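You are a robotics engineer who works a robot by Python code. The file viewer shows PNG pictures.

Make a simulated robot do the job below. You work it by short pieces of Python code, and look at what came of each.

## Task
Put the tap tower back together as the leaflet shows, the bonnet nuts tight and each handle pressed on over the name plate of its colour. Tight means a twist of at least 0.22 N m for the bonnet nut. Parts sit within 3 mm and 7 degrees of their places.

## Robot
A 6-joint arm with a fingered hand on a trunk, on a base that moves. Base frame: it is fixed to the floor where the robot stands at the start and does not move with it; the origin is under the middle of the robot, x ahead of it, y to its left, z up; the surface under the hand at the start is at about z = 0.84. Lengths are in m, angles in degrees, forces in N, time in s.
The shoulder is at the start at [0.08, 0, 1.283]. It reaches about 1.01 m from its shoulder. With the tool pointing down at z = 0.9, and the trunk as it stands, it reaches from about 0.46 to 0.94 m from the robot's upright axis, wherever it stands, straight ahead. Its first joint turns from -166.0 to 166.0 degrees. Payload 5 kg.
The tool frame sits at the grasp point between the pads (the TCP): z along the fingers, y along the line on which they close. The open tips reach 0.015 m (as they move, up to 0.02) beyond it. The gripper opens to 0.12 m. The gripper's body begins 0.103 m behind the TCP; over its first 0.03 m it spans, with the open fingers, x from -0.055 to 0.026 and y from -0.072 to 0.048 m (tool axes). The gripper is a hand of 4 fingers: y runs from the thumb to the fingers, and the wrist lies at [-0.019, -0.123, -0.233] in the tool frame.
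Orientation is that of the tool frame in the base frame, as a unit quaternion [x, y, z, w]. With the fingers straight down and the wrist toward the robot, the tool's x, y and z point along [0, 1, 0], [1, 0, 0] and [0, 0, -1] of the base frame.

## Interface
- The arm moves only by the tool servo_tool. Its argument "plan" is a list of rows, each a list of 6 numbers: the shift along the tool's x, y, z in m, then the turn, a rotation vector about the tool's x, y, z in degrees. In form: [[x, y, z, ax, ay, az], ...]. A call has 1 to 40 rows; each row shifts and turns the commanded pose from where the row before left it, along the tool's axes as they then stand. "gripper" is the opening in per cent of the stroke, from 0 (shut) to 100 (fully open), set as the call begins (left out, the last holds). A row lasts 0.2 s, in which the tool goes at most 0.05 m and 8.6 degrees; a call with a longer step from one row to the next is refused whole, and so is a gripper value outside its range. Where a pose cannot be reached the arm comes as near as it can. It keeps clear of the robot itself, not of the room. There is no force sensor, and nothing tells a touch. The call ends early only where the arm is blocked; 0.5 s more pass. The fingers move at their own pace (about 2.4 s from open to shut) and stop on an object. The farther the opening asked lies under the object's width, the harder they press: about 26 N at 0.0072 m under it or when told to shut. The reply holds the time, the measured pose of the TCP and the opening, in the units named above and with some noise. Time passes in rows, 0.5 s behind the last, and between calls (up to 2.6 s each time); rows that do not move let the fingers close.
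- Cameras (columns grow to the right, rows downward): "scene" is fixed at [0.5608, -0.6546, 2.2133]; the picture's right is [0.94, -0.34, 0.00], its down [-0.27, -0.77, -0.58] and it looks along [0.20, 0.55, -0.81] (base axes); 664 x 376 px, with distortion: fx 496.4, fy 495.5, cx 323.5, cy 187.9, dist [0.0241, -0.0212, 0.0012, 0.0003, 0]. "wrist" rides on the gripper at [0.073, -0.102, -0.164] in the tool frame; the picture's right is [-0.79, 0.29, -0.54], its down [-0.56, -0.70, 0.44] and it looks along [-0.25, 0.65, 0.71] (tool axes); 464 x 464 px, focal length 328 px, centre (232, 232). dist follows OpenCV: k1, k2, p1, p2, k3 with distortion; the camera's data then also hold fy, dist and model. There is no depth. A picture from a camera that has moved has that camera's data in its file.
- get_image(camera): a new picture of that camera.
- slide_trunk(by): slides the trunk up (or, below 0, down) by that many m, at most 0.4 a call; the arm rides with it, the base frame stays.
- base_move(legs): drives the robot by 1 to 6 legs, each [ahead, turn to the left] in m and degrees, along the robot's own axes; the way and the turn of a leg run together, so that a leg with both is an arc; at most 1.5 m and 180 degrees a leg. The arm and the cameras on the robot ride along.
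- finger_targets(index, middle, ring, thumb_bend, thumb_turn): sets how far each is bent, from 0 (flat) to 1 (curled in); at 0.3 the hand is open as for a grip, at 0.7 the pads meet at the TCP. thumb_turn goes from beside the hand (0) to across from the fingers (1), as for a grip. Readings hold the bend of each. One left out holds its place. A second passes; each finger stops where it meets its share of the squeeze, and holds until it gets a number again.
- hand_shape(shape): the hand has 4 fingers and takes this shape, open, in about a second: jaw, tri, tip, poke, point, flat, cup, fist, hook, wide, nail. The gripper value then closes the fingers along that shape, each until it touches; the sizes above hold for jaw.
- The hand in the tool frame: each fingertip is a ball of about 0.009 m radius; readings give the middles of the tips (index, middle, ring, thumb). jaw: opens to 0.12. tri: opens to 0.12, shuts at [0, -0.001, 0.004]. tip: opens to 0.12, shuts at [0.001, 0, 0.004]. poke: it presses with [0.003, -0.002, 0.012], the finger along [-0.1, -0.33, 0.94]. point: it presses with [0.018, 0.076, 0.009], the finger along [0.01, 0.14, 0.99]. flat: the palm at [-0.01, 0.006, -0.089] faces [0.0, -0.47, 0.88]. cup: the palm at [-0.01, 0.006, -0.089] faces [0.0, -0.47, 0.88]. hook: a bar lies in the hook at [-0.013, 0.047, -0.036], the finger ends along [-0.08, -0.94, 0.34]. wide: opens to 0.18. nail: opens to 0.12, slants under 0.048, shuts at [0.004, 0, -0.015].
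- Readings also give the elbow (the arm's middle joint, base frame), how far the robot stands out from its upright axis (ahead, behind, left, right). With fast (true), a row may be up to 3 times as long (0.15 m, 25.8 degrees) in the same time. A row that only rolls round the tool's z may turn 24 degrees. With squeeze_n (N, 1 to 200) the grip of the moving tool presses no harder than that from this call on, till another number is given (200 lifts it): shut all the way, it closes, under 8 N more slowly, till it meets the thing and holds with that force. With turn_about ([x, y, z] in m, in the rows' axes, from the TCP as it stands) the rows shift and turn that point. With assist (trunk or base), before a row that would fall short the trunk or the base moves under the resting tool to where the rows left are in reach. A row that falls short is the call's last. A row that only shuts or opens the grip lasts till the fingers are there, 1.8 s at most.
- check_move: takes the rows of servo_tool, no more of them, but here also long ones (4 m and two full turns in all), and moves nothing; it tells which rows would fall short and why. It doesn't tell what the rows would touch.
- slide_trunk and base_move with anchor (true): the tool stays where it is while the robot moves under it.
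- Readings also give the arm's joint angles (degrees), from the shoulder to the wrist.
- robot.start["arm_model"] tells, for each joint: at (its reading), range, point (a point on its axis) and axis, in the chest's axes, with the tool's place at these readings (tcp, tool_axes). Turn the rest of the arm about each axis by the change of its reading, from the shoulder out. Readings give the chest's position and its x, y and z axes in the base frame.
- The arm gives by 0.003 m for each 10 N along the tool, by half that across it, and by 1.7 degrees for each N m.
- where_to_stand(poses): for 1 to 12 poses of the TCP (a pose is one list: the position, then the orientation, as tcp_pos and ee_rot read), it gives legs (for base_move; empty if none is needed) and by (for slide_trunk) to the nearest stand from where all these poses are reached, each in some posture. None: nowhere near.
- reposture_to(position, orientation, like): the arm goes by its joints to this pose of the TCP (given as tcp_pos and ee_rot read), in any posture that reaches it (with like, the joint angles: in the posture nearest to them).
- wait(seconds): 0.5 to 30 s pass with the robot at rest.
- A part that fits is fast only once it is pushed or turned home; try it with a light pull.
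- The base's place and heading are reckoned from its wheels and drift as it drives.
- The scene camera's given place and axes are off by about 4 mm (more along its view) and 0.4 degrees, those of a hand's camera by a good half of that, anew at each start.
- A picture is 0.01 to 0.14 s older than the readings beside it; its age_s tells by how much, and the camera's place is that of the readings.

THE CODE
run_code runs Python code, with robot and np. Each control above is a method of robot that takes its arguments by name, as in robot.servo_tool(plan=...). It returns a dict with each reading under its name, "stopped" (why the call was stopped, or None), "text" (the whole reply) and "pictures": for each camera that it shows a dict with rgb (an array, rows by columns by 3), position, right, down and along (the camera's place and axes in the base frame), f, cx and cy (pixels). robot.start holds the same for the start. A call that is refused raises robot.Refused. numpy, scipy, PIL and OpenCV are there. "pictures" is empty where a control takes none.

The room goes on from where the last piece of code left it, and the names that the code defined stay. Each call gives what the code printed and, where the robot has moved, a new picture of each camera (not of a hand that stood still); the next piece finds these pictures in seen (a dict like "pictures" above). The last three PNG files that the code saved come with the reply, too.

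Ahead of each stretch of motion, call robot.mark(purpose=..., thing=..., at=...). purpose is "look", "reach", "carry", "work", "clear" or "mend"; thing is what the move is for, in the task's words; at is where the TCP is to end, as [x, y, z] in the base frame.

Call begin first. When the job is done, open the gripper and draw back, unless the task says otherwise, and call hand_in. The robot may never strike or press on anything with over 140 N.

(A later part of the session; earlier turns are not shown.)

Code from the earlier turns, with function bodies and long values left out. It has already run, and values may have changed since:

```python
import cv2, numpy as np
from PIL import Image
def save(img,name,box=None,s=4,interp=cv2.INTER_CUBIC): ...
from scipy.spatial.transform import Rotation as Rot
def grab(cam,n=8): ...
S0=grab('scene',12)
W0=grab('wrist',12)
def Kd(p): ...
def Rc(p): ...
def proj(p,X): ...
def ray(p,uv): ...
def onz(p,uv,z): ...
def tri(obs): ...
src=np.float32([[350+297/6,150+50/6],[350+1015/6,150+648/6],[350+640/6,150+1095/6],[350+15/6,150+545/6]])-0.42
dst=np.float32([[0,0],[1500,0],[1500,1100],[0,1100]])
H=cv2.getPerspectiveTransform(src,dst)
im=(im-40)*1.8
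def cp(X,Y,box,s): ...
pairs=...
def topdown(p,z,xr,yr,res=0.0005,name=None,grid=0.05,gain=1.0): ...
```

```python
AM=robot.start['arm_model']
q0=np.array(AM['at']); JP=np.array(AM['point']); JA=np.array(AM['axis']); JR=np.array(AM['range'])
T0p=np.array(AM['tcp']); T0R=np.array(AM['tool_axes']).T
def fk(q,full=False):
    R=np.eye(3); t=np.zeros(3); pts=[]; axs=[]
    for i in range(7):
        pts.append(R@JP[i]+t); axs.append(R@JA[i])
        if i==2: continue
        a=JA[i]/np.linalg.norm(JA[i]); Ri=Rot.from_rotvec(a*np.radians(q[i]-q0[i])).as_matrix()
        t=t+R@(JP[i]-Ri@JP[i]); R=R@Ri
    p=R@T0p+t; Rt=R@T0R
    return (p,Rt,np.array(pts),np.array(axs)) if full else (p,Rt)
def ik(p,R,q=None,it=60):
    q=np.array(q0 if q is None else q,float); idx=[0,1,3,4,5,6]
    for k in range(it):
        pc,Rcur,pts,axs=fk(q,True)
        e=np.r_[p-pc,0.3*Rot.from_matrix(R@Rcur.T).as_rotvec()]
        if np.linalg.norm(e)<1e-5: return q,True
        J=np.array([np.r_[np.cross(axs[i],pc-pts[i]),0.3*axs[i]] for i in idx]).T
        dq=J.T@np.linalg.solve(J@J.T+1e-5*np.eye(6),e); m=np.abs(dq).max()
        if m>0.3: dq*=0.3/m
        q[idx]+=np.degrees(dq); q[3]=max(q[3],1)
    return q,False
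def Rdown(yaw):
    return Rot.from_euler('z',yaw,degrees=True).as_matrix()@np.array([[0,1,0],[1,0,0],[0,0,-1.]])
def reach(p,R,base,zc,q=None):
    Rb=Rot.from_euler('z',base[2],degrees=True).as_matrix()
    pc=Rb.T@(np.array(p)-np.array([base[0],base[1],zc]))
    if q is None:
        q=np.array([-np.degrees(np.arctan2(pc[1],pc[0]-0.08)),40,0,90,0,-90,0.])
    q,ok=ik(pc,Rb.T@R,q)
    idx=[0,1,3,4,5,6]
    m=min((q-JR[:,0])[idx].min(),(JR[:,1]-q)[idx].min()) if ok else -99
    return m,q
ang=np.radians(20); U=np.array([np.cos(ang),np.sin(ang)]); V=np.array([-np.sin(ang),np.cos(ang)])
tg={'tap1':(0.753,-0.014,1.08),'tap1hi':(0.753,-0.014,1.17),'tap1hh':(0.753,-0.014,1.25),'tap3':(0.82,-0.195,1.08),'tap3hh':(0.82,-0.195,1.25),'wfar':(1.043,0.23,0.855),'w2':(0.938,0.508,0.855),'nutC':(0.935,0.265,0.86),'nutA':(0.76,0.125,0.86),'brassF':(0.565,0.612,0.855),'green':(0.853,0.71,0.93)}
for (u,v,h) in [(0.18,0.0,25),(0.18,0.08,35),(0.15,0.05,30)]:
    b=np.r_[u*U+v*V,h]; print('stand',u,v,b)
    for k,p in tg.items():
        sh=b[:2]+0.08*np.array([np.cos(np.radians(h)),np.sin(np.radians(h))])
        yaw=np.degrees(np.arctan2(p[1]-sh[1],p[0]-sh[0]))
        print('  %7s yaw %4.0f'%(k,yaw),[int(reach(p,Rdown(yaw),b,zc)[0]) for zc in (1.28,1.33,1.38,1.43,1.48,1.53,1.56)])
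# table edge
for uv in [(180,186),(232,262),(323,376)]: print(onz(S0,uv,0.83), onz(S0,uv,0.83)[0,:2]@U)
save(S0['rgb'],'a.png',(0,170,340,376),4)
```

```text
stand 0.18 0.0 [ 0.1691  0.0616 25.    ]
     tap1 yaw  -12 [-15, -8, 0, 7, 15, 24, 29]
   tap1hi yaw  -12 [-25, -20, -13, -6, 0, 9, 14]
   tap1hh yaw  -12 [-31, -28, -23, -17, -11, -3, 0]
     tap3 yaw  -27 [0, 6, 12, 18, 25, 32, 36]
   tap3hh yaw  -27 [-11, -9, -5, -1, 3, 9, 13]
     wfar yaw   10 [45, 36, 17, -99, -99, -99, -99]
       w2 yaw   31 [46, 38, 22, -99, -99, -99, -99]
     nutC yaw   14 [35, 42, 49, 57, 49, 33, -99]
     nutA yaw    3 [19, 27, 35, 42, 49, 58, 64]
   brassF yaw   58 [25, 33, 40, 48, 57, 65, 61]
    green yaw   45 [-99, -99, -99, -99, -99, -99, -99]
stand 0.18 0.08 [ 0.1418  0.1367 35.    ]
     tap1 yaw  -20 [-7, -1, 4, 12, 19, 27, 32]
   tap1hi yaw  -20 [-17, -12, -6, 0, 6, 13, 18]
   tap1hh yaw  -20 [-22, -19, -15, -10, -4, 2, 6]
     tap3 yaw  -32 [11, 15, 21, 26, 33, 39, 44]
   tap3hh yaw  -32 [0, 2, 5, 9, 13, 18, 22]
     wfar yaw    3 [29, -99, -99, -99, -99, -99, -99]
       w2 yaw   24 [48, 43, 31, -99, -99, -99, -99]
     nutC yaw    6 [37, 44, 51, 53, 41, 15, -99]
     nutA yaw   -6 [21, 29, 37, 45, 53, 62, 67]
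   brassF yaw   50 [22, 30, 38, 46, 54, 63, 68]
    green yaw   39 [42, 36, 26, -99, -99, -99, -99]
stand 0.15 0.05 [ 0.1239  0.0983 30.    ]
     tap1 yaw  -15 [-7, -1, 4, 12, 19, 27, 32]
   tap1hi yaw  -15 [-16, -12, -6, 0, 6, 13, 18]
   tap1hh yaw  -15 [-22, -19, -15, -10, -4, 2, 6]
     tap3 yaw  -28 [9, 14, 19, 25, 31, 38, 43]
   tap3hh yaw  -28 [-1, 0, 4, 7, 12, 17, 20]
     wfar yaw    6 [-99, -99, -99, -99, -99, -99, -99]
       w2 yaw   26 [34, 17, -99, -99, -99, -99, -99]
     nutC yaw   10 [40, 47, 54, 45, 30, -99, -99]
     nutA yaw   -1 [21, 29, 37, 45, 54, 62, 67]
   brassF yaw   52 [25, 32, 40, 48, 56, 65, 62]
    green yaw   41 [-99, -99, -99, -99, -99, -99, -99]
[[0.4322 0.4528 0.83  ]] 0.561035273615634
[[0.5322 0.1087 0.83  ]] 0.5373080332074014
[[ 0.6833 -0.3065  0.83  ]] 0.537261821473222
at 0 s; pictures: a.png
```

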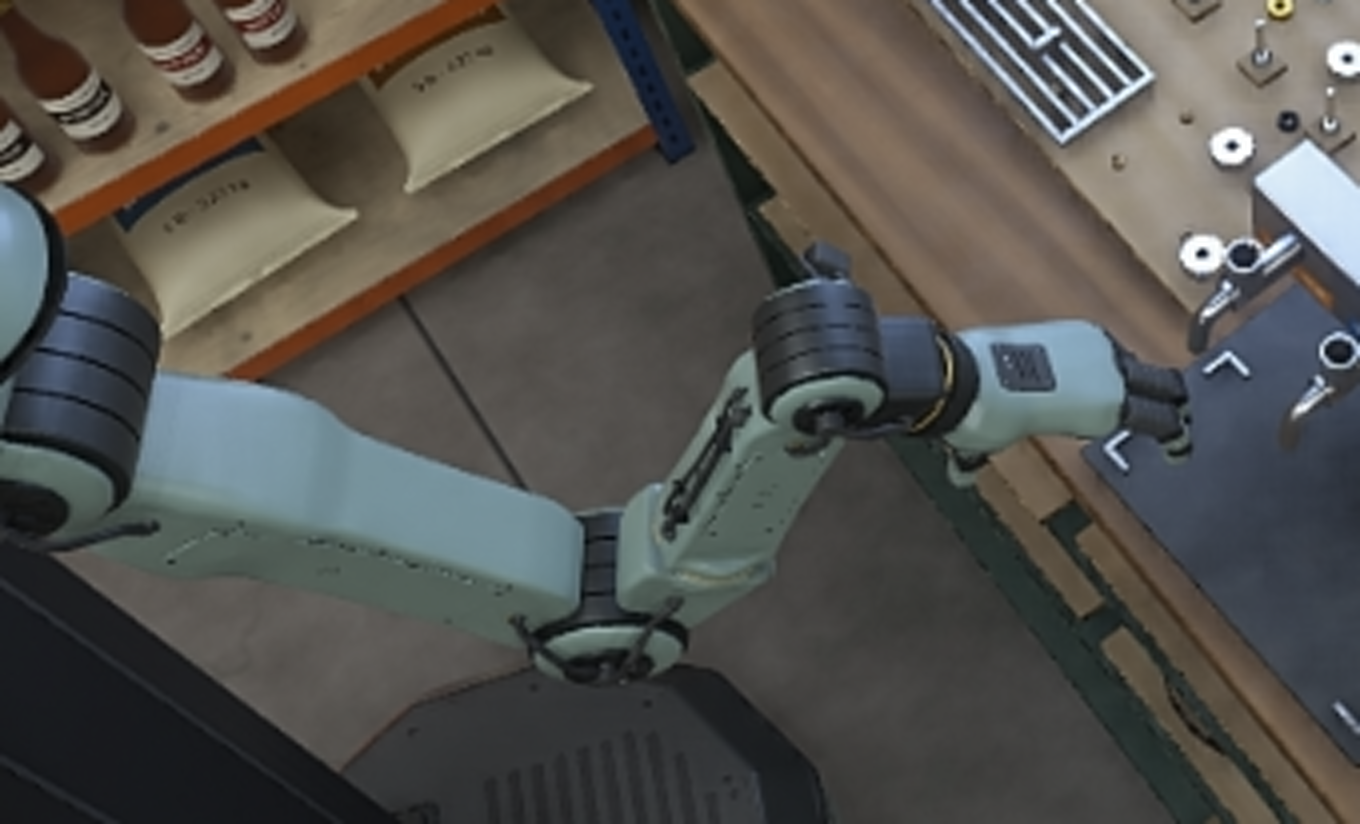

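```python
X,e=tri([(S0,(298.4,256.3)),(W0,(266.6,159.6))]); print('spout',X,e,np.hypot(*X[:2]))
for z in (0.2,0.3,0.4): print(z,[onz(S0,cp(*a,(0,170),4),z)[0] for a in [(712,665),(825,790),(412,705)]])
# bench edge, lower shelves
for a in [(690,25),(930,300),(1290,720)]:
    X=onz(S0,cp(*a,(0,170),4),0.83)[0]; print(X,X[:2]@U)
for uv in [(148,143),(283,70),(567,309)]: print(onz(S0,uv,0.83))
print(robot.where_to_stand(poses=[[1.043,0.23,0.855]+list(Rot.from_matrix(Rdown(8)).as_quat()),[0.853,0.71,0.93]+list(Rot.from_matrix(Rdown(42)).as_quat()),[0.82,-0.195,1.08]+list(Rot.from_matrix(Rdown(-28)).as_quat()),[0.753,-0.014,1.08]+list(Rot.from_matrix(Rdown(-15)).as_quat())])['text'])
for d,h in [(0.19,33),(0.19,36),(0.18,35)]:
    b=np.r_[d*np.cos(np.radians(h)),d*np.sin(np.radians(h)),h]; print('stand',b,b[:2]@U,b[:2]@V)
    for k,p in tg.items():
        sh=b[:2]+0.08*np.array([np.cos(np.radians(h)),np.sin(np.radians(h))])
        yaw=np.degrees(np.arctan2(p[1]-sh[1],p[0]-sh[0]))
        print('  %7s yaw %4.0f'%(k,yaw),[int(reach(p,Rdown(yaw),b,zc)[0]) for zc in (1.23,1.28,1.33,1.38,1.43,1.48,1.53,1.56)])
```

```text
spout [ 0.7094 -0.0308  0.9978] [array([-0.2,  1. ]), array([-0.7, -3.6])] 0.7100558050571972
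0.2 [array([0.2314, 0.2023, 0.2   ]), array([0.3148, 0.0397, 0.2   ]), array([-0.0604,  0.264 ,  0.2   ])]
0.3 [array([0.2478, 0.1597, 0.3   ]), array([0.3271, 0.0052, 0.3   ]), array([-0.0295,  0.2184,  0.3   ])]
0.4 [array([0.2641, 0.1172, 0.4   ]), array([ 0.3393, -0.0292,  0.4   ]), array([0.0013, 0.1728, 0.4   ])]
[0.4142 0.5056 0.83  ] 0.5621060722098782
[0.5469 0.1684 0.83  ] 0.5714784418875385
[ 0.7046 -0.2393  0.83  ] 0.5802687749068485
[[0.3567 0.6863 0.83  ]]
[[0.9374 0.9017 0.83  ]]
[[ 1.4142 -0.365   0.83  ]]
legs: None
by: None
stand [ 0.1593  0.1035 33.    ] 0.1851303123091947 0.04274070032533436
     tap1 yaw  -17 [-17, -11, -5, 2, 9, 17, 25, 30]
   tap1hi yaw  -17 [-25, -21, -16, -10, -3, 3, 11, 16]
   tap1hh yaw  -17 [-29, -27, -23, -19, -14, -7, 0, 3]
     tap3 yaw  -30 [1, 6, 11, 16, 22, 29, 36, 40]
   tap3hh yaw  -30 [-7, -5, -3, 0, 4, 8, 14, 17]
     wfar yaw    6 [46, 40, 30, -99, -99, -99, -99, -99]
       w2 yaw   27 [41, 48, 44, 33, -99, -99, -99, -99]
     nutC yaw    9 [29, 35, 42, 50, 58, 47, 30, -99]
     nutA yaw   -2 [11, 19, 28, 36, 44, 52, 60, 66]
   brassF yaw   54 [15, 23, 31, 38, 46, 55, 63, 69]
    green yaw   42 [41, 37, 30, -99, -99, -99, -99, -99]
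stand [ 0.1537  0.1117 36.    ] 0.1826397222282806 0.05237109760522986
     tap1 yaw  -18 [-15, -10, -3, 3, 10, 18, 26, 31]
   tap1hi yaw  -18 [-23, -19, -14, -9, -2, 4, 12, 16]
   tap1hh yaw  -18 [-27, -25, -22, -17, -12, -6, 0, 4]
     tap3 yaw  -30 [3, 7, 12, 18, 24, 30, 37, 41]
   tap3hh yaw  -30 [-4, -3, -1, 2, 6, 10, 15, 19]
     wfar yaw    5 [43, 36, 23, -99, -99, -99, -99, -99]
       w2 yaw   26 [42, 48, 43, 31, -99, -99, -99, -99]
     nutC yaw    8 [29, 36, 43, 50, 56, 45, 25, -99]
     nutA yaw   -4 [12, 20, 28, 36, 44, 53, 61, 66]
   brassF yaw   53 [15, 22, 30, 38, 46, 54, 63, 68]
    green yaw   41 [42, 38, 32, 15, -99, -99, -99, -99]
stand [ 0.1474  0.1032 35.    ] 0.17386664873203228 0.04658742811845374
     tap1 yaw  -17 [-15, -9, -3, 3, 10, 18, 26, 31]
   tap1hi yaw  -17 [-23, -19, -14, -8, -2, 4, 12, 16]
   tap1hh yaw  -17 [-27, -25, -21, -17, -12, -6, 0, 4]
     tap3 yaw  -30 [3, 7, 12, 18, 24, 30, 37, 41]
   tap3hh yaw  -30 [-4, -3, -1, 2, 6, 10, 15, 19]
     wfar yaw    6 [40, 32, -99, -99, -99, -99, -99, -99]
       w2 yaw   26 [44, 46, 38, 23, -99, -99, -99, -99]
     nutC yaw    9 [30, 37, 44, 51, 54, 42, 17, -99]
     nutA yaw   -3 [12, 20, 28, 36, 45, 53, 61, 66]
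   brassF yaw   53 [16, 23, 31, 39, 47, 55, 64, 67]
    green yaw   41 [36, 31, 21, -99, -99, -99, -99, -99]
at 0 s; pictures: scene, wrist
```

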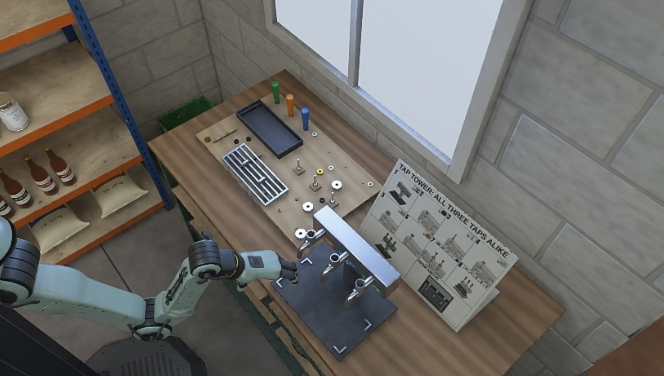

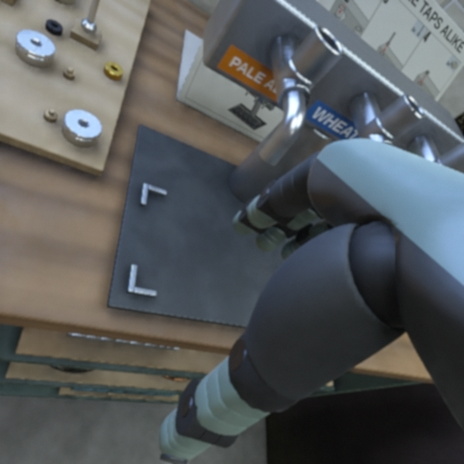

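```python
LOG=[]; VIEWS={}
def upd(r,show=True):
    global ST
    ST={k:v for k,v in r.items() if k not in('pictures','text')}
    ST['p']=np.array(r['tcp_pos']); ST['R']=Rot.from_quat(r['ee_rot']).as_matrix(); LOG.append(ST)
    if show: print('t',r['t'],'stop',r['stopped'],'tcp',ST['p'],'yaw %.1f'%yawof(ST['R']),'z',ST['R'][:,2],'w',r['grip_width'],'q',r['joint angles'],'zc',r['chest position'][2])
    return r
def yawof(R): return np.degrees(np.arctan2(R[1,1],R[0,1]))
upd(robot.start); VIEWS['W0']=W0; W0['st']=ST
robot.mark(purpose='reach',thing='seal for the orange tap',at=[0.66,0.568,0.85])
r=upd(robot.hand_shape(shape='nail')); print(r['text'])
r=upd(robot.slide_trunk(by=0.2)); print(r['text'])
def look(name,n=10,scene=True):
    w=grab('wrist',n); w['st']=ST; VIEWS['W'+name]=w
    if scene:
        s=grab('scene',4); s['st']=ST; VIEWS['S'+name]=s
    return w
W1=look('1'); print({k:v for k,v in W1.items() if k not in('rgb','r','st')})
save(W1['rgb'],'a.png',None,2.5)
```

```text
t 0.0 stop None tcp [ 0.5942 -0.0513  0.9764] yaw 0.0 z [ 0.0014 -0.0014 -1.    ] w 0.1198 q [10.2, 24.3, 0.0, 127.7, 6.8, -115.2, -5.3] zc 1.2826
t 0.9 stop None tcp [ 0.594  -0.0513  0.9765] yaw 0.0 z [ 0.0014 -0.0014 -1.    ] w 0.1161 q [10.2, 24.3, 0.0, 127.7, 6.8, -115.2, -5.3] zc 1.2826
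t: 0.9
tcp_pos: [0.594, -0.0513, 0.9765]
ee_rot: [0.707, 0.707, 0.0, 0.001]
grip_width: 0.1161
shape: nail
bend: [0.32, 0.9, 0.94, 0.3, 0.97]
fingertips: [[0.0009, 0.0639, 0.0046], [-0.0123, -0.0041, -0.0501], [-0.0321, -0.0085, -0.0637], [0.0006, -0.0698, 0.0013]]
joint angles: [10.2, 24.3, 0.0, 127.7, 6.8, -115.2, -5.3]
elbow: [0.2779, -0.0352, 0.9296]
trunk travel left (down, up): [-0.562, 0.278]
robot x, y, heading: [-0.003, -0.0024, -0.1]
stands out: [0.67, 0.296, 0.338, 0.338]
chest position: [0.0003, 0.0003, 1.2826]
chest axes: [[1.0, 0.0, 0.0], [0.0, 1.0, 0.0], [0.0, 0.0, 1.0]]
t 3.9 stop None tcp [ 0.5938 -0.0508  1.1778] yaw 0.0 z [ 0.0014 -0.0014 -1.    ] w 0.1161 q [10.2, 24.2, 0.0, 127.7, 6.8, -115.1, -5.3] zc 1.4843
t: 3.9
tcp_pos: [0.5938, -0.0508, 1.1778]
ee_rot: [0.707, 0.707, 0.0, 0.001]
grip_width: 0.1161
shape: nail
bend: [0.32, 0.93, 0.95, 0.3, 0.97]
fingertips: [[-0.0006, 0.0639, 0.005], [-0.0121, -0.0044, -0.0559], [-0.0331, -0.0065, -0.0652], [0.0006, -0.0698, 0.0013]]
joint angles: [10.2, 24.2, 0.0, 127.7, 6.8, -115.1, -5.3]
elbow: [0.2785, -0.0383, 1.1253]
trunk travel left (down, up): [-0.762, 0.078]
robot x, y, heading: [-0.003, -0.0024, -0.1]
stands out: [0.67, 0.296, 0.338, 0.338]
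chest position: [0.0005, 0.0012, 1.4843]
chest axes: [[1.0, 0.0, -0.0003], [0.0, 1.0, 0.0001], [0.0003, -0.0001, 1.0]]
{'position': array([0.4933, 0.022 , 1.3413]), 'right': array([ 0.2871, -0.7891,  0.5432]), 'down': array([-0.7002, -0.5597, -0.4431]), 'along': array([ 0.6536, -0.2531, -0.7132]), 'f': 328.3, 'cx': 232.0, 'cy': 232.0, 'age_s': 0.11, 'sd': 4.964340686798096}
at 4 s; pictures: scene, wrist, a.png
```

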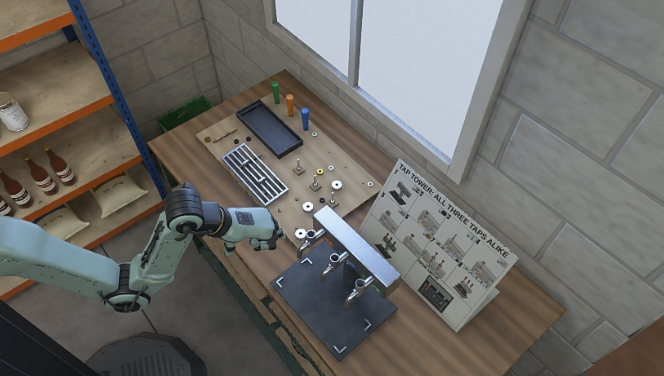

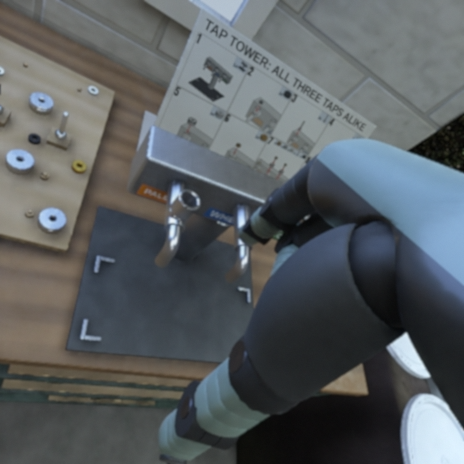

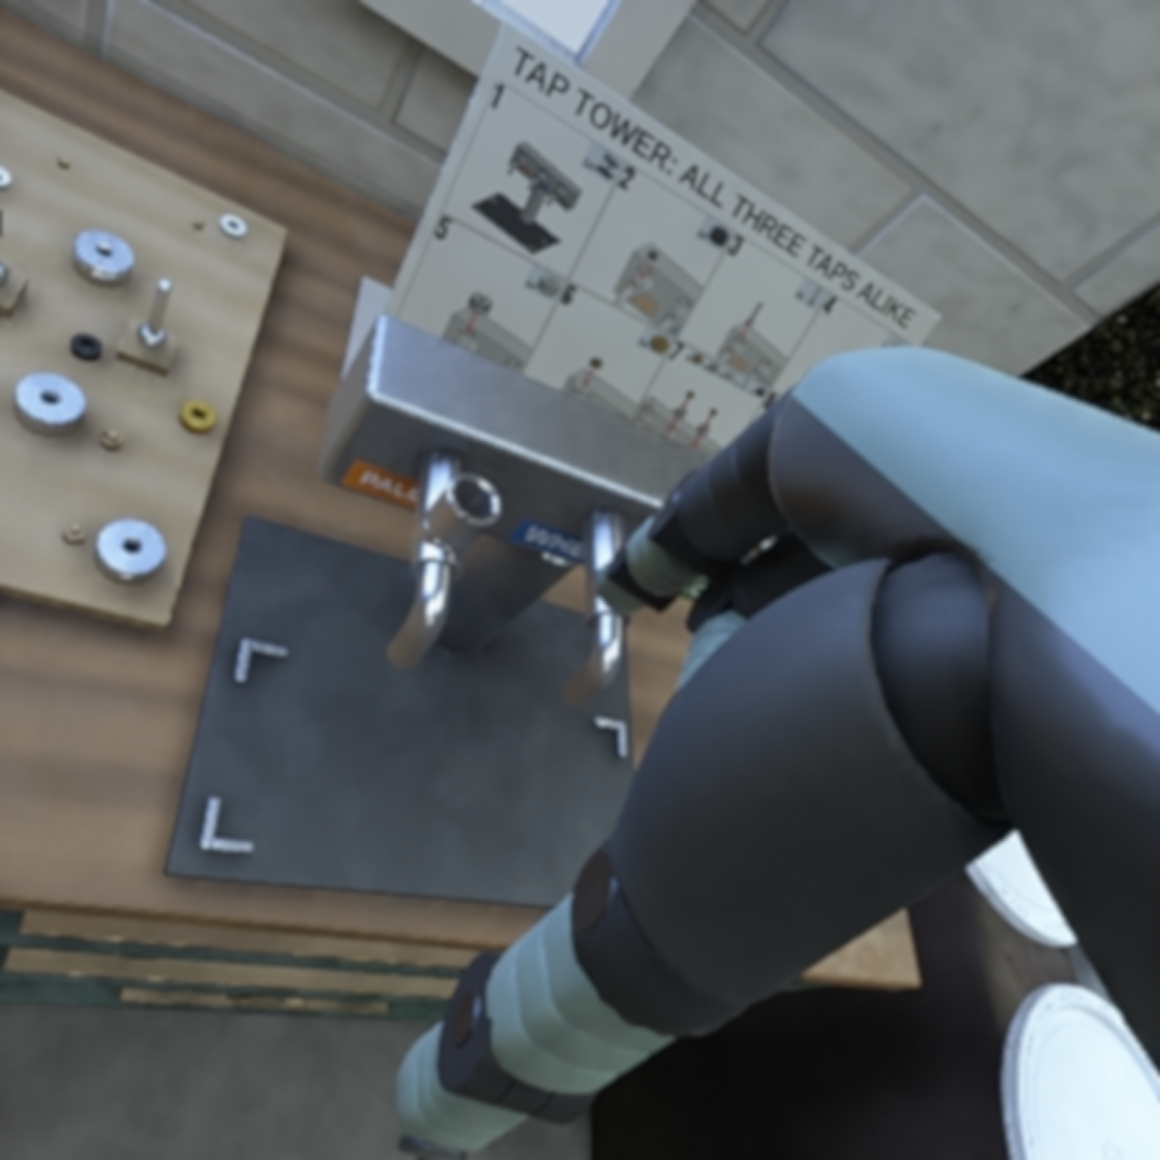

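```python
robot.mark(purpose='reach',thing='seal for the orange tap',at=[0.67,0.43,1.18])
r=upd(robot.base_move(legs=[[0.055,38],[0.148,0]])); print(r['text'])
W2=look('2'); print({k:v for k,v in W2.items() if k not in('rgb','r','st')})
save(W2['rgb'],'a.png',None,2.5)
```

```text
t 7.6 stop None tcp [0.6542 0.4389 1.178 ] yaw 38.9 z [ 0.0035  0.0027 -1.    ] w 0.1161 q [10.3, 24.2, 0.0, 127.8, 6.8, -115.2, -5.3] zc 1.4839
t: 7.6
tcp_pos: [0.6542, 0.4389, 1.178]
ee_rot: [0.431, 0.902, 0.002, 0.001]
grip_width: 0.1161
shape: nail
bend: [0.32, 0.93, 0.95, 0.3, 0.97]
fingertips: [[-0.0006, 0.0639, 0.005], [-0.0121, -0.0044, -0.0559], [-0.0331, -0.0065, -0.0652], [0.0006, -0.0698, 0.0013]]
joint angles: [10.3, 24.2, 0.0, 127.8, 6.8, -115.2, -5.3]
elbow: [0.4018, 0.2527, 1.1257]
trunk travel left (down, up): [-0.762, 0.078]
robot x, y, heading: [0.1618, 0.1074, 38.7]
stands out: [0.666, 0.296, 0.338, 0.338]
chest position: [0.1587, 0.1058, 1.4839]
chest axes: [[0.7777, 0.6286, 0.0025], [-0.6286, 0.7777, 0.0001], [-0.0019, -0.0017, 1.0]]
{'position': array([0.528 , 0.4321, 1.342 ]), 'right': array([ 0.7191, -0.4337,  0.543 ]), 'down': array([-0.191 , -0.8747, -0.4456]), 'along': array([ 0.6682,  0.2166, -0.7118]), 'f': 328.3, 'cx': 232.0, 'cy': 232.0, 'age_s': 0.109, 'sd': 3.8441548347473145}
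at 8 s; pictures: scene, wrist, a.png
```

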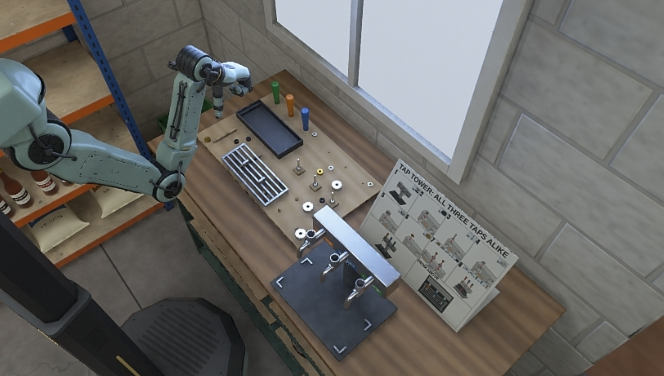

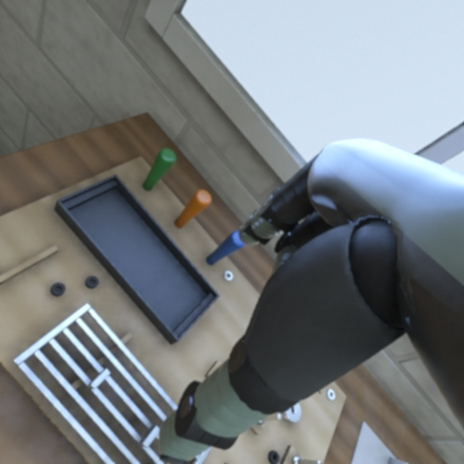

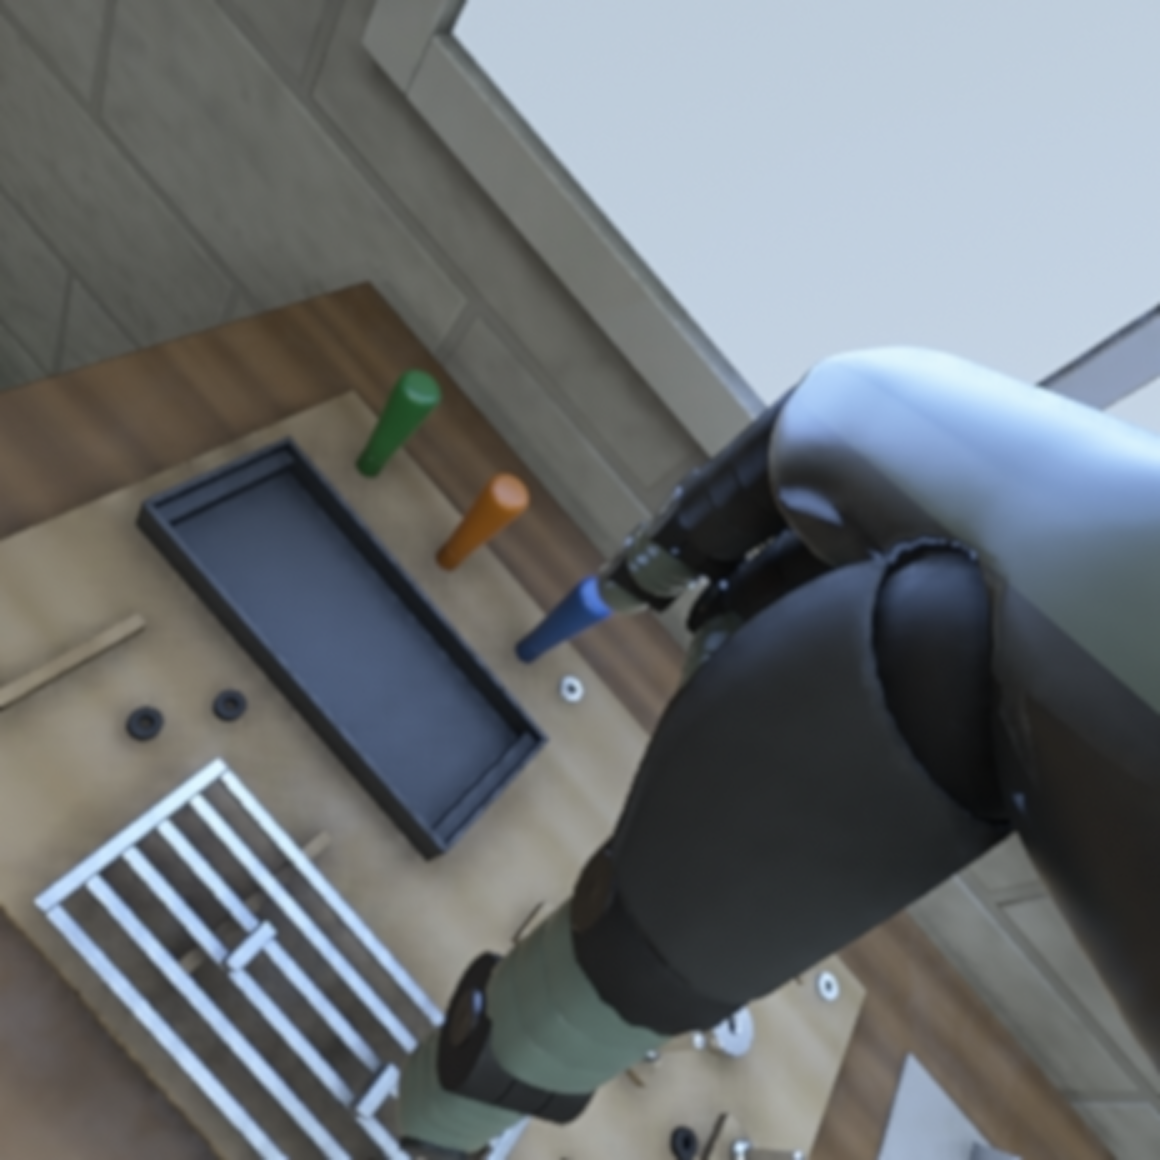

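```python
save(S0['rgb'],'a.png',(190,75,320,215),9)
save(W2['rgb'],'b.png',(0,140,250,464),4)
```

```text
at 8 s; pictures: a.png, b.png
```

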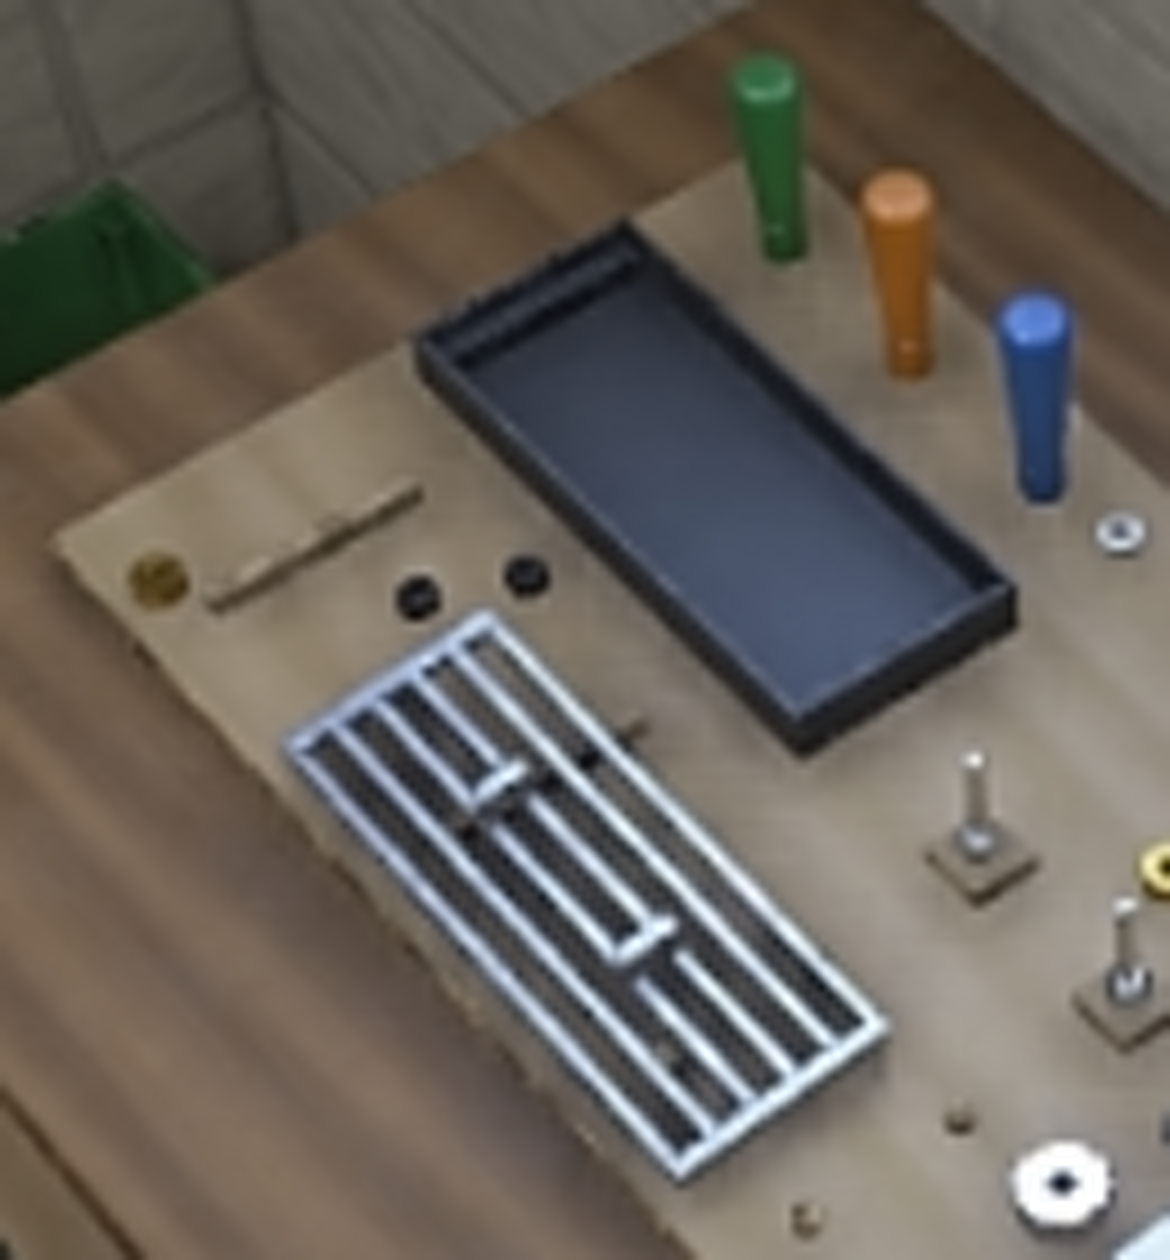

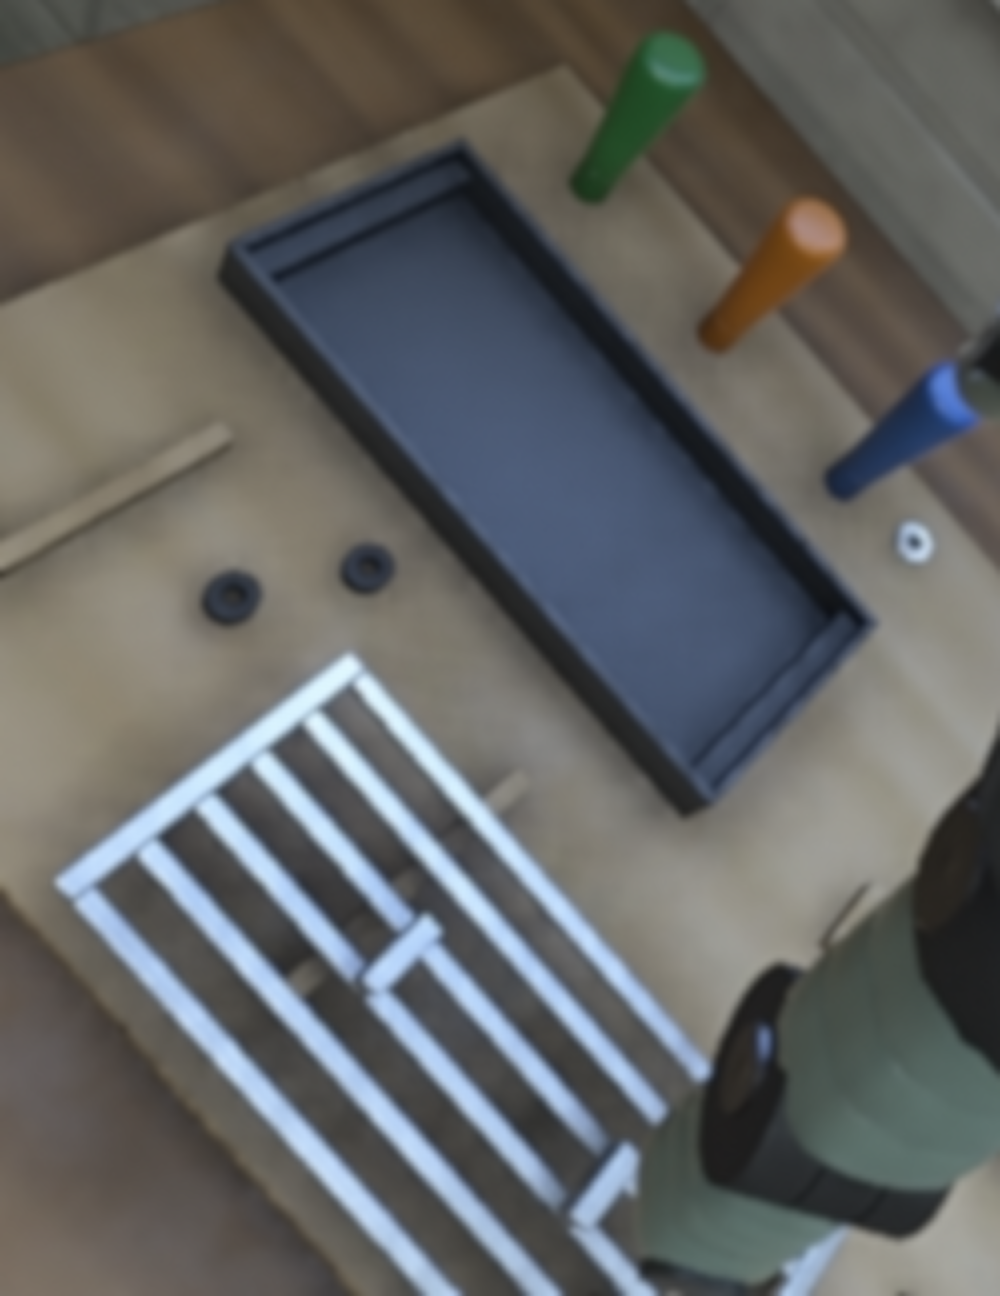

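```python
from scipy.optimize import least_squares
VIEWS['S0']=S0
OBS={}
def add(view,box,s,**kw):
    for k,a in kw.items(): OBS[(view,k)]=np.array(cp(a[0],a[1],box,s))
add('S0',(190,75),9,sealA=(418,596),sealB=(526,575),gtop=(766,78),otop=(898,194),btop=(1035,317),wash3=(1120,530),trBL=(626,220),trBR=(1017,588),trFR=(797,717),grFL=(282,742),grBL=(487,610),grBR=(888,1023),grFR=(680,1178),brassF=(158,579))
add('S0',(275,120),10,nutA=(255,1134),nutB=(330,864),nutC=(619,646),sealC=(470,803),lev1=(575,727),lev2=(400,556),lev3=(232,393),tap1=(360,1138),wash1=(952,640),wash2=(557,476),brassM=(450,513))
add('S0',(260,195),7,tap2=(521,438),tap3=(701,617),Lfl=(112,610),Lbl=(328,441),Lbr=(783,906),Lfr=(558,1108),plFL=(72,620),plBL=(452,320),plBR=(965,795),plFR=(556,1166))
add('W2',(0,140),4,sealA=(232,595),sealB=(368,566),gtop=(672,62),otop=(816,226),wash3=(914,541),trBL=(463,142),trBR=(875,622),trFR=(708,803),grFL=(55,882),grBL=(352,652))
add('W2',(0,0),2.5,wash1=(828,985),sealC=(684,1141))
add('W1',(0,0),2.5,wash1=(232,225),nutC=(104,248),nutB=(50,397),nutA=(131,545),sealC=(86,346),brassT=(198,413),lev1=(164,286),tap1=(475,500),Lfl=(202,851),Lbl=(242,639),Lbr=(626,719),plFL=(165,873),plBL=(248,517))
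add('W0',(0,0),7,nutA=(585,860),nutB=(252,291),sealC=(380,180),brassT=(797,474))
add('W0',(200,0),5,tap1=(642,208),tap2=(1066,530))
add('W0',(0,0),2.5,Lfl=(320,730),Lbl=(359,457),plFL=(272,765),plBL=(350,313))
# nominal camera in tool
def camtool(w):
    st=w['st']; return st['R'].T@(w['position']-st['p']), Rc(w)@st['R']
for n in ('W0','W1','W2'): print(camtool(VIEWS[n]))
```

```text
(array([ 0.0727, -0.1027, -0.1643]), array([[-0.7895,  0.2886, -0.5416],
       [-0.5601, -0.6996,  0.4436],
       [-0.2509,  0.6536,  0.714 ]]))
(array([ 0.0726, -0.1003, -0.1637]), array([[-0.7898,  0.2878, -0.5416],
       [-0.5591, -0.7009,  0.4429],
       [-0.2521,  0.6526,  0.7145]]))
(array([ 0.074 , -0.1017, -0.1645]), array([[-0.7892,  0.2894, -0.5417],
       [-0.5604, -0.7001,  0.4425],
       [-0.2512,  0.6528,  0.7147]]))
at 8 s; pictures: none, as the robot has not moved
```

```python
CT0=np.array([0.0731,-0.1018,-0.1642]); 
_M=np.mean([camtool(VIEWS[n])[1] for n in ('W0','W1','W2')],0); _u,_,_v=np.linalg.svd(_M); CR0=_u@_v
CAL=dict(ht=np.zeros(3),hr=np.zeros(3),f=0.,k1=0.,st=np.zeros(3),sr=np.zeros(3),sf=0.,dr=np.zeros(3),c=np.zeros(2))
def rv(v): return Rot.from_rotvec(v).as_matrix()
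def toolpose(w):
    st=w['st']; Ra=st['R']; Rb=Rc(w).T@CR0
    return st['p'], Ra@rv(0.5*Rot.from_matrix(Ra.T@Rb).as_rotvec())
def wcam(p,R,cal=None,rgb=None):
    cal=cal or CAL
    M=rv(cal['hr'])@CR0@R.T
    return dict(position=p+R@(CT0+cal['ht']),right=M[0],down=M[1],along=M[2],f=328.3*(1+cal['f']),cx=231.5+cal['c'][0],cy=231.5+cal['c'][1],dist=np.array([cal['k1'],0,0,0,0]),rgb=rgb)
def cam(name,cal=None,dv=None):
    cal=cal or CAL; w=VIEWS[name]
    if name[0]=='S':
        M=rv(cal['sr'])@Rc(S0)
        return dict(position=S0['position']+cal['st'],right=M[0],down=M[1],along=M[2],f=S0['f']*(1+cal['sf']),fy=S0['fy']*(1+cal['sf']),cx=S0['cx'],cy=S0['cy'],dist=S0['dist'],rgb=w['rgb'])
    if 'tp' not in w: w['tp']=toolpose(w)
    p,R=w['tp']
    if dv is None: dv=DV.get(name)
    if dv is not None: p=p+dv[:3]; R=rv(dv[3:])@R
    if name in('W0','W1'):
        Rd=rv([0,0,cal['dr'][2]]); p=Rd@p+np.r_[cal['dr'][:2],0]; R=Rd@R
    return wcam(p,R,cal,w['rgb'])
DV={}; PT={}; SIG={}
PRI=dict(ht=0.0025,hr=np.radians(0.3),f=0.02,k1=0.02,st=0.006,sr=np.radians(0.5),sf=0.005,dr=np.array([0.005,0.005,np.radians(0.5)]),c=1.0)
def fproj(c,X):
    M=np.array([c['right'],c['down'],c['along']]); Xc=(np.atleast_2d(X)-c['position'])@M.T; d=c['dist']
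    xn=Xc[:,0]/Xc[:,2]; yn=Xc[:,1]/Xc[:,2]; r2=xn*xn+yn*yn; k=1+d[0]*r2+d[1]*r2*r2
    return np.c_[c['f']*(xn*k+2*d[2]*xn*yn+d[3]*(r2+2*xn*xn))+c['cx'], c.get('fy',c['f'])*(yn*k+d[2]*(r2+2*yn*yn)+2*d[3]*xn*yn)+c['cy']]
EXTRA=[]
def BA(verbose=True,thr=0.8):
    global CAL
    names=sorted({k for v,k in OBS if sum(1 for vv,kk in OBS if kk==k)>=2})
    views=sorted({v for v,k in OBS if k in names}); wv=[v for v in views if v[0]=='W']
    for k in names:
        if k not in PT: PT[k]=tri([(cam(v),uv) for (v,kk),uv in OBS.items() if kk==k])[0]
    keys=list(PRI); sz=[np.size(CAL[k]) for k in keys]
    def unpack(x):
        i=0;cal={}
        for k,n in zip(keys,sz):
            cal[k]=x[i:i+n]*PRI[k] if n>1 else x[i]*PRI[k]; i+=n
        dv={}
        for v in wv: dv[v]=x[i:i+6]*np.r_[[0.0003]*3,[0.0009]*3]; i+=6
        return cal,dv,{k:PT[k]+0.001*x[i+3*j:i+3*j+3] for j,k in enumerate(names)},i
    byv={v:[k for (vv,k) in OBS if vv==v and k in names] for v in views}
    def res(x,raw=False):
        cal,dv,pt,n=unpack(x); out=[x[:n]]; rw={}
        for v in views:
            c=cam(v,cal,dv.get(v)); ks=byv[v]
            e=fproj(c,np.array([pt[k] for k in ks]))-np.array([OBS[(v,k)] for k in ks])
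            for k,ee in zip(ks,e): rw[(v,k)]=ee
            sg=np.array([SIG.get((v,k),0.25 if v[0]=='S' else 0.5) for k in ks])
            e=e/sg[:,None]; e=e/(1+(e/2.5)**2)**0.25
            out.append(e.ravel())
        for fn in EXTRA: out.append(np.atleast_1d(fn(cal,pt)))
        return rw if raw else np.concatenate(out)
    x0=np.r_[np.concatenate([np.atleast_1d(CAL[k]/PRI[k]) for k in keys]),np.zeros(6*len(wv)+3*len(names))]
    s=least_squares(res,x0,method='lm',max_nfev=20*len(x0))
    cal,dv,pt,n=unpack(s.x); rw=res(s.x,True)
    C=np.sqrt(np.diag(np.linalg.inv(s.jac.T@s.jac))); csd,_,_,_=unpack(C)
    CAL=cal; DV.update(dv); PT.update(pt)
    global PSD; PSD={k:C[n+3*j:n+3*j+3] for j,k in enumerate(names)}
    if verbose:
        for k in keys: print(k,np.round(cal[k],4),'+-',np.round(csd[k],4))
        print('rms',np.sqrt(np.mean([e@e/2 for e in rw.values()])),{k:np.round(e,1) for k,e in rw.items() if np.abs(e).max()>thr})
BA()
for k in PT: print(k,PT[k],PSD[k].round(1))
```

```text
ht [ 0.0003  0.0016 -0.0003] +- [0.0023 0.0024 0.0024]
hr [-0.001   0.0011  0.0034] +- [0.0036 0.0035 0.0031]
f 0.007 +- 0.0065
k1 0.0137 +- 0.0075
st [-0.0048 -0.0065 -0.0018] +- [0.005  0.0046 0.005 ]
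sr [-0.0019  0.0072 -0.0034] +- [0.0026 0.0034 0.0043]
sf -0.0011 +- 0.0041
dr [ 0.0001 -0.0013 -0.004 ] +- [0.0023 0.0033 0.0034]
c [ 0.5808 -0.6955] +- [0.9227 0.882 ]
rms 0.29582270426651147 {('S0', 'plBL'): array([ 0.2, -1.4]), ('W1', 'Lfl'): array([-0.5, -1.2]), ('W1', 'plBL'): array([-1. ,  1.4])}
Lbl [0.7357 0.033  0.8571] [3.4 3.3 3.7]
Lbr [ 0.8403 -0.2288  0.8616] [4.1 3.9 4.3]
Lfl [ 0.6227 -0.0134  0.8545] [3.3 3.2 3.9]
brassT [0.8527 0.1406 0.8644] [4.3 3.5 4.3]
grBL [0.6669 0.5274 0.8834] [3.1 2.9 4.5]
grFL [0.5753 0.4927 0.8784] [2.9 2.7 4.4]
gtop [0.8388 0.7049 0.9543] [3.8 4.  4.7]
lev1 [0.8767 0.1919 0.9207] [3.5 3.4 4.1]
nutA [0.7415 0.1121 0.8734] [3.3 3.2 3.7]
nutB [0.7954 0.2    0.8733] [3.4 3.3 3.7]
nutC [0.9139 0.2502 0.8748] [3.7 3.6 4.4]
otop [0.8696 0.6213 0.9552] [3.7 3.6 4.4]
plBL [0.8088 0.0758 0.8553] [3.6 3.4 3.8]
plFL [ 0.607  -0.0061  0.8446] [3.3 3.2 4. ]
sealA [0.6443 0.5634 0.8615] [3.2 3.  4.8]
sealB [0.6882 0.5598 0.8616] [3.3 3.1 4.8]
sealC [0.8492 0.2149 0.8616] [3.5 3.2 3.8]
tap1 [ 0.739  -0.0159  1.0752] [3.1 3.2 2.9]
tap2 [ 0.7729 -0.1033  1.0756] [3.3 3.4 3.1]
trBL [0.775  0.7175 0.8852] [3.7 4.2 5.3]
trBR [0.8669 0.4693 0.8811] [3.5 3.3 4.3]
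trFR [0.7649 0.4331 0.8826] [3.2 3.  4.1]
wash1 [1.0226 0.2209 0.8626] [4.1 3.7 4.4]
wash3 [0.9191 0.4981 0.8647] [3.8 3.5 4.5]
at 8 s; pictures: none, as the robot has not moved
```

```python
from scipy.spatial.transform import Slerp
from scipy.interpolate import CubicSpline
def rows_from(poses,p0,R0):
    rows=[]
    for p,R in poses:
        rows.append([float(a) for a in np.r_[R0.T@(p-p0),np.degrees(Rot.from_matrix(R0.T@R).as_rotvec())]]); p0,R0=p,R
    return rows
def path(p0,R0,wps,v=0.035,w=6.5,blend=0.04,ease=True,nmin=1):
    # wps: list of (p,R or None); corners are rounded; speed eased at both ends
    Ps=[np.array(p0,float)]+[np.array(a[0],float) for a in wps]; Rs=[R0]
    for a in wps: Rs.append(Rs[-1] if a[1] is None else a[1])
    L=[max(np.linalg.norm(Ps[i+1]-Ps[i])/v,np.degrees(Rot.from_matrix(Rs[i].T@Rs[i+1]).magnitude())/w,1e-6) for i in range(len(Ps)-1)]
    s=np.r_[0,np.cumsum(L)]; sl=Slerp(s,Rot.from_matrix(Rs)); Ps=np.array(Ps)
    def pos(t):
        lin=lambda t: np.array([np.interp(t,s,Ps[:,k]) for k in range(3)])
        for i in range(1,len(s)-1):
            b=min(blend/v,L[i-1]*0.45,L[i]*0.45)
            if b>0 and abs(t-s[i])<b:
                u=(t-s[i]+b)/(2*b); return (1-u)**2*lin(s[i]-b)+2*u*(1-u)*Ps[i]+u*u*lin(s[i]+b)
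        return lin(t)
    n=max(nmin,int(np.ceil(s[-1]+(2 if ease and s[-1]>1.5 else 0))))
    wt=np.array([min(1,(k+1)/3,(n-k)/3) if ease else 1 for k in range(n)],float); ts=np.cumsum(wt)/wt.sum()*s[-1]; ts[-1]=s[-1]
    return [(pos(t),sl([min(t,s[-1])]).as_matrix()[0]) for t in ts]
CMD=[ST['p'].copy(),ST['R'].copy()]
def qcheck(poses,zc=None):
    cpn=np.array(ST['chest position']); ca=np.array(ST['chest axes']); hd=np.degrees(np.arctan2(ca[0,1],ca[0,0]))
    q=np.array(ST['joint angles']); ms=[]
    for p,R in poses:
        m,q=reach(p,R,(cpn[0],cpn[1],hd),zc or cpn[2],q); ms.append(m)
    return np.round(ms).astype(int),q
def run(poses,hold=0,show=True,**kw):
    global CMD
    rows=rows_from(poses,*CMD)+[[0.]*6]*hold
    r=robot.servo_tool(plan=rows,**kw); upd(r,show)
    if poses: CMD=[poses[-1][0].copy(),poses[-1][1].copy()]
    if show: print('  rows',len(rows),'meas-cmd mm',np.round(1000*(ST['p']-CMD[0]),1),'deg',np.round(np.degrees(Rot.from_matrix(ST['R']@CMD[1].T).as_rotvec()),2),'tips',ST['fingertips'][0],ST['fingertips'][3])
    if r['stopped'] or 'short' in r['text']: print(r['text'])
    return r
def go(wps,v=0.035,w=6.5,blend=0.04,hold=0,ease=True,nmin=1,force=False,**kw):
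    poses=path(*CMD,wps,v,w,blend,ease,nmin)
    ms,q=qcheck(poses)
    if ms.min()<-1 and not force and 'assist' not in kw: raise RuntimeError('reach %s'%ms)
    return run(poses,hold,**kw)
robot.mark(purpose='reach',thing='seal for the orange tap',at=[0.644,0.563,0.95])
poses=path(*CMD,[((0.644,0.563,0.95),Rdown(44))]); print(qcheck(poses))
r=run(poses,gripper=28); print(r['text'])
W3=look('3'); save(W3['rgb'],'a.png',None,2.5)
```

```text
(array([ 2,  5, 11, 16, 21, 26, 31, 36, 39, 41]), array([ -2.4977,  13.6034,   0.    ,  97.374 ,   1.6031, -74.0152,  -2.4768]))
t 10.1 stop None tcp [0.6454 0.5635 0.9489] yaw 43.8 z [-0.0024 -0.0055 -1.    ] w 0.0325 q [-2.8, 13.4, 0.0, 97.6, 1.2, -74.4, -2.2] zc 1.4828
  rows 10 meas-cmd mm [ 1.4  0.5 -1.1] deg [-0.32  0.13 -0.16] tips [0.0037, 0.0235, -0.0151] [0.0037, -0.0258, -0.017]
t: 10.1
tcp_pos: [0.6454, 0.5635, 0.9489]
ee_rot: [0.392, 0.92, -0.003, 0.0]
grip_width: 0.0325
shape: nail
bend: [0.71, 0.93, 0.95, 0.48, 1.0]
fingertips: [[0.0037, 0.0235, -0.0151], [-0.012, -0.0043, -0.0559], [-0.0333, -0.0083, -0.0665], [0.0037, -0.0258, -0.017]]
joint angles: [-2.8, 13.4, 0.0, 97.6, 1.2, -74.4, -2.2]
elbow: [0.3252, 0.2462, 1.0988]
joints allow a turn about the tool's z of: [120.0, -130.0]
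trunk travel left (down, up): [-0.762, 0.078]
robot x, y, heading: [0.1618, 0.1074, 38.8]
stands out: [0.737, 0.296, 0.338, 0.338]
chest position: [0.1625, 0.1079, 1.4828]
chest axes: [[0.7775, 0.6288, -0.0002], [-0.6288, 0.7775, -0.0001], [0.0001, 0.0002, 1.0]]
at 10 s; pictures: scene, wrist, a.png
```

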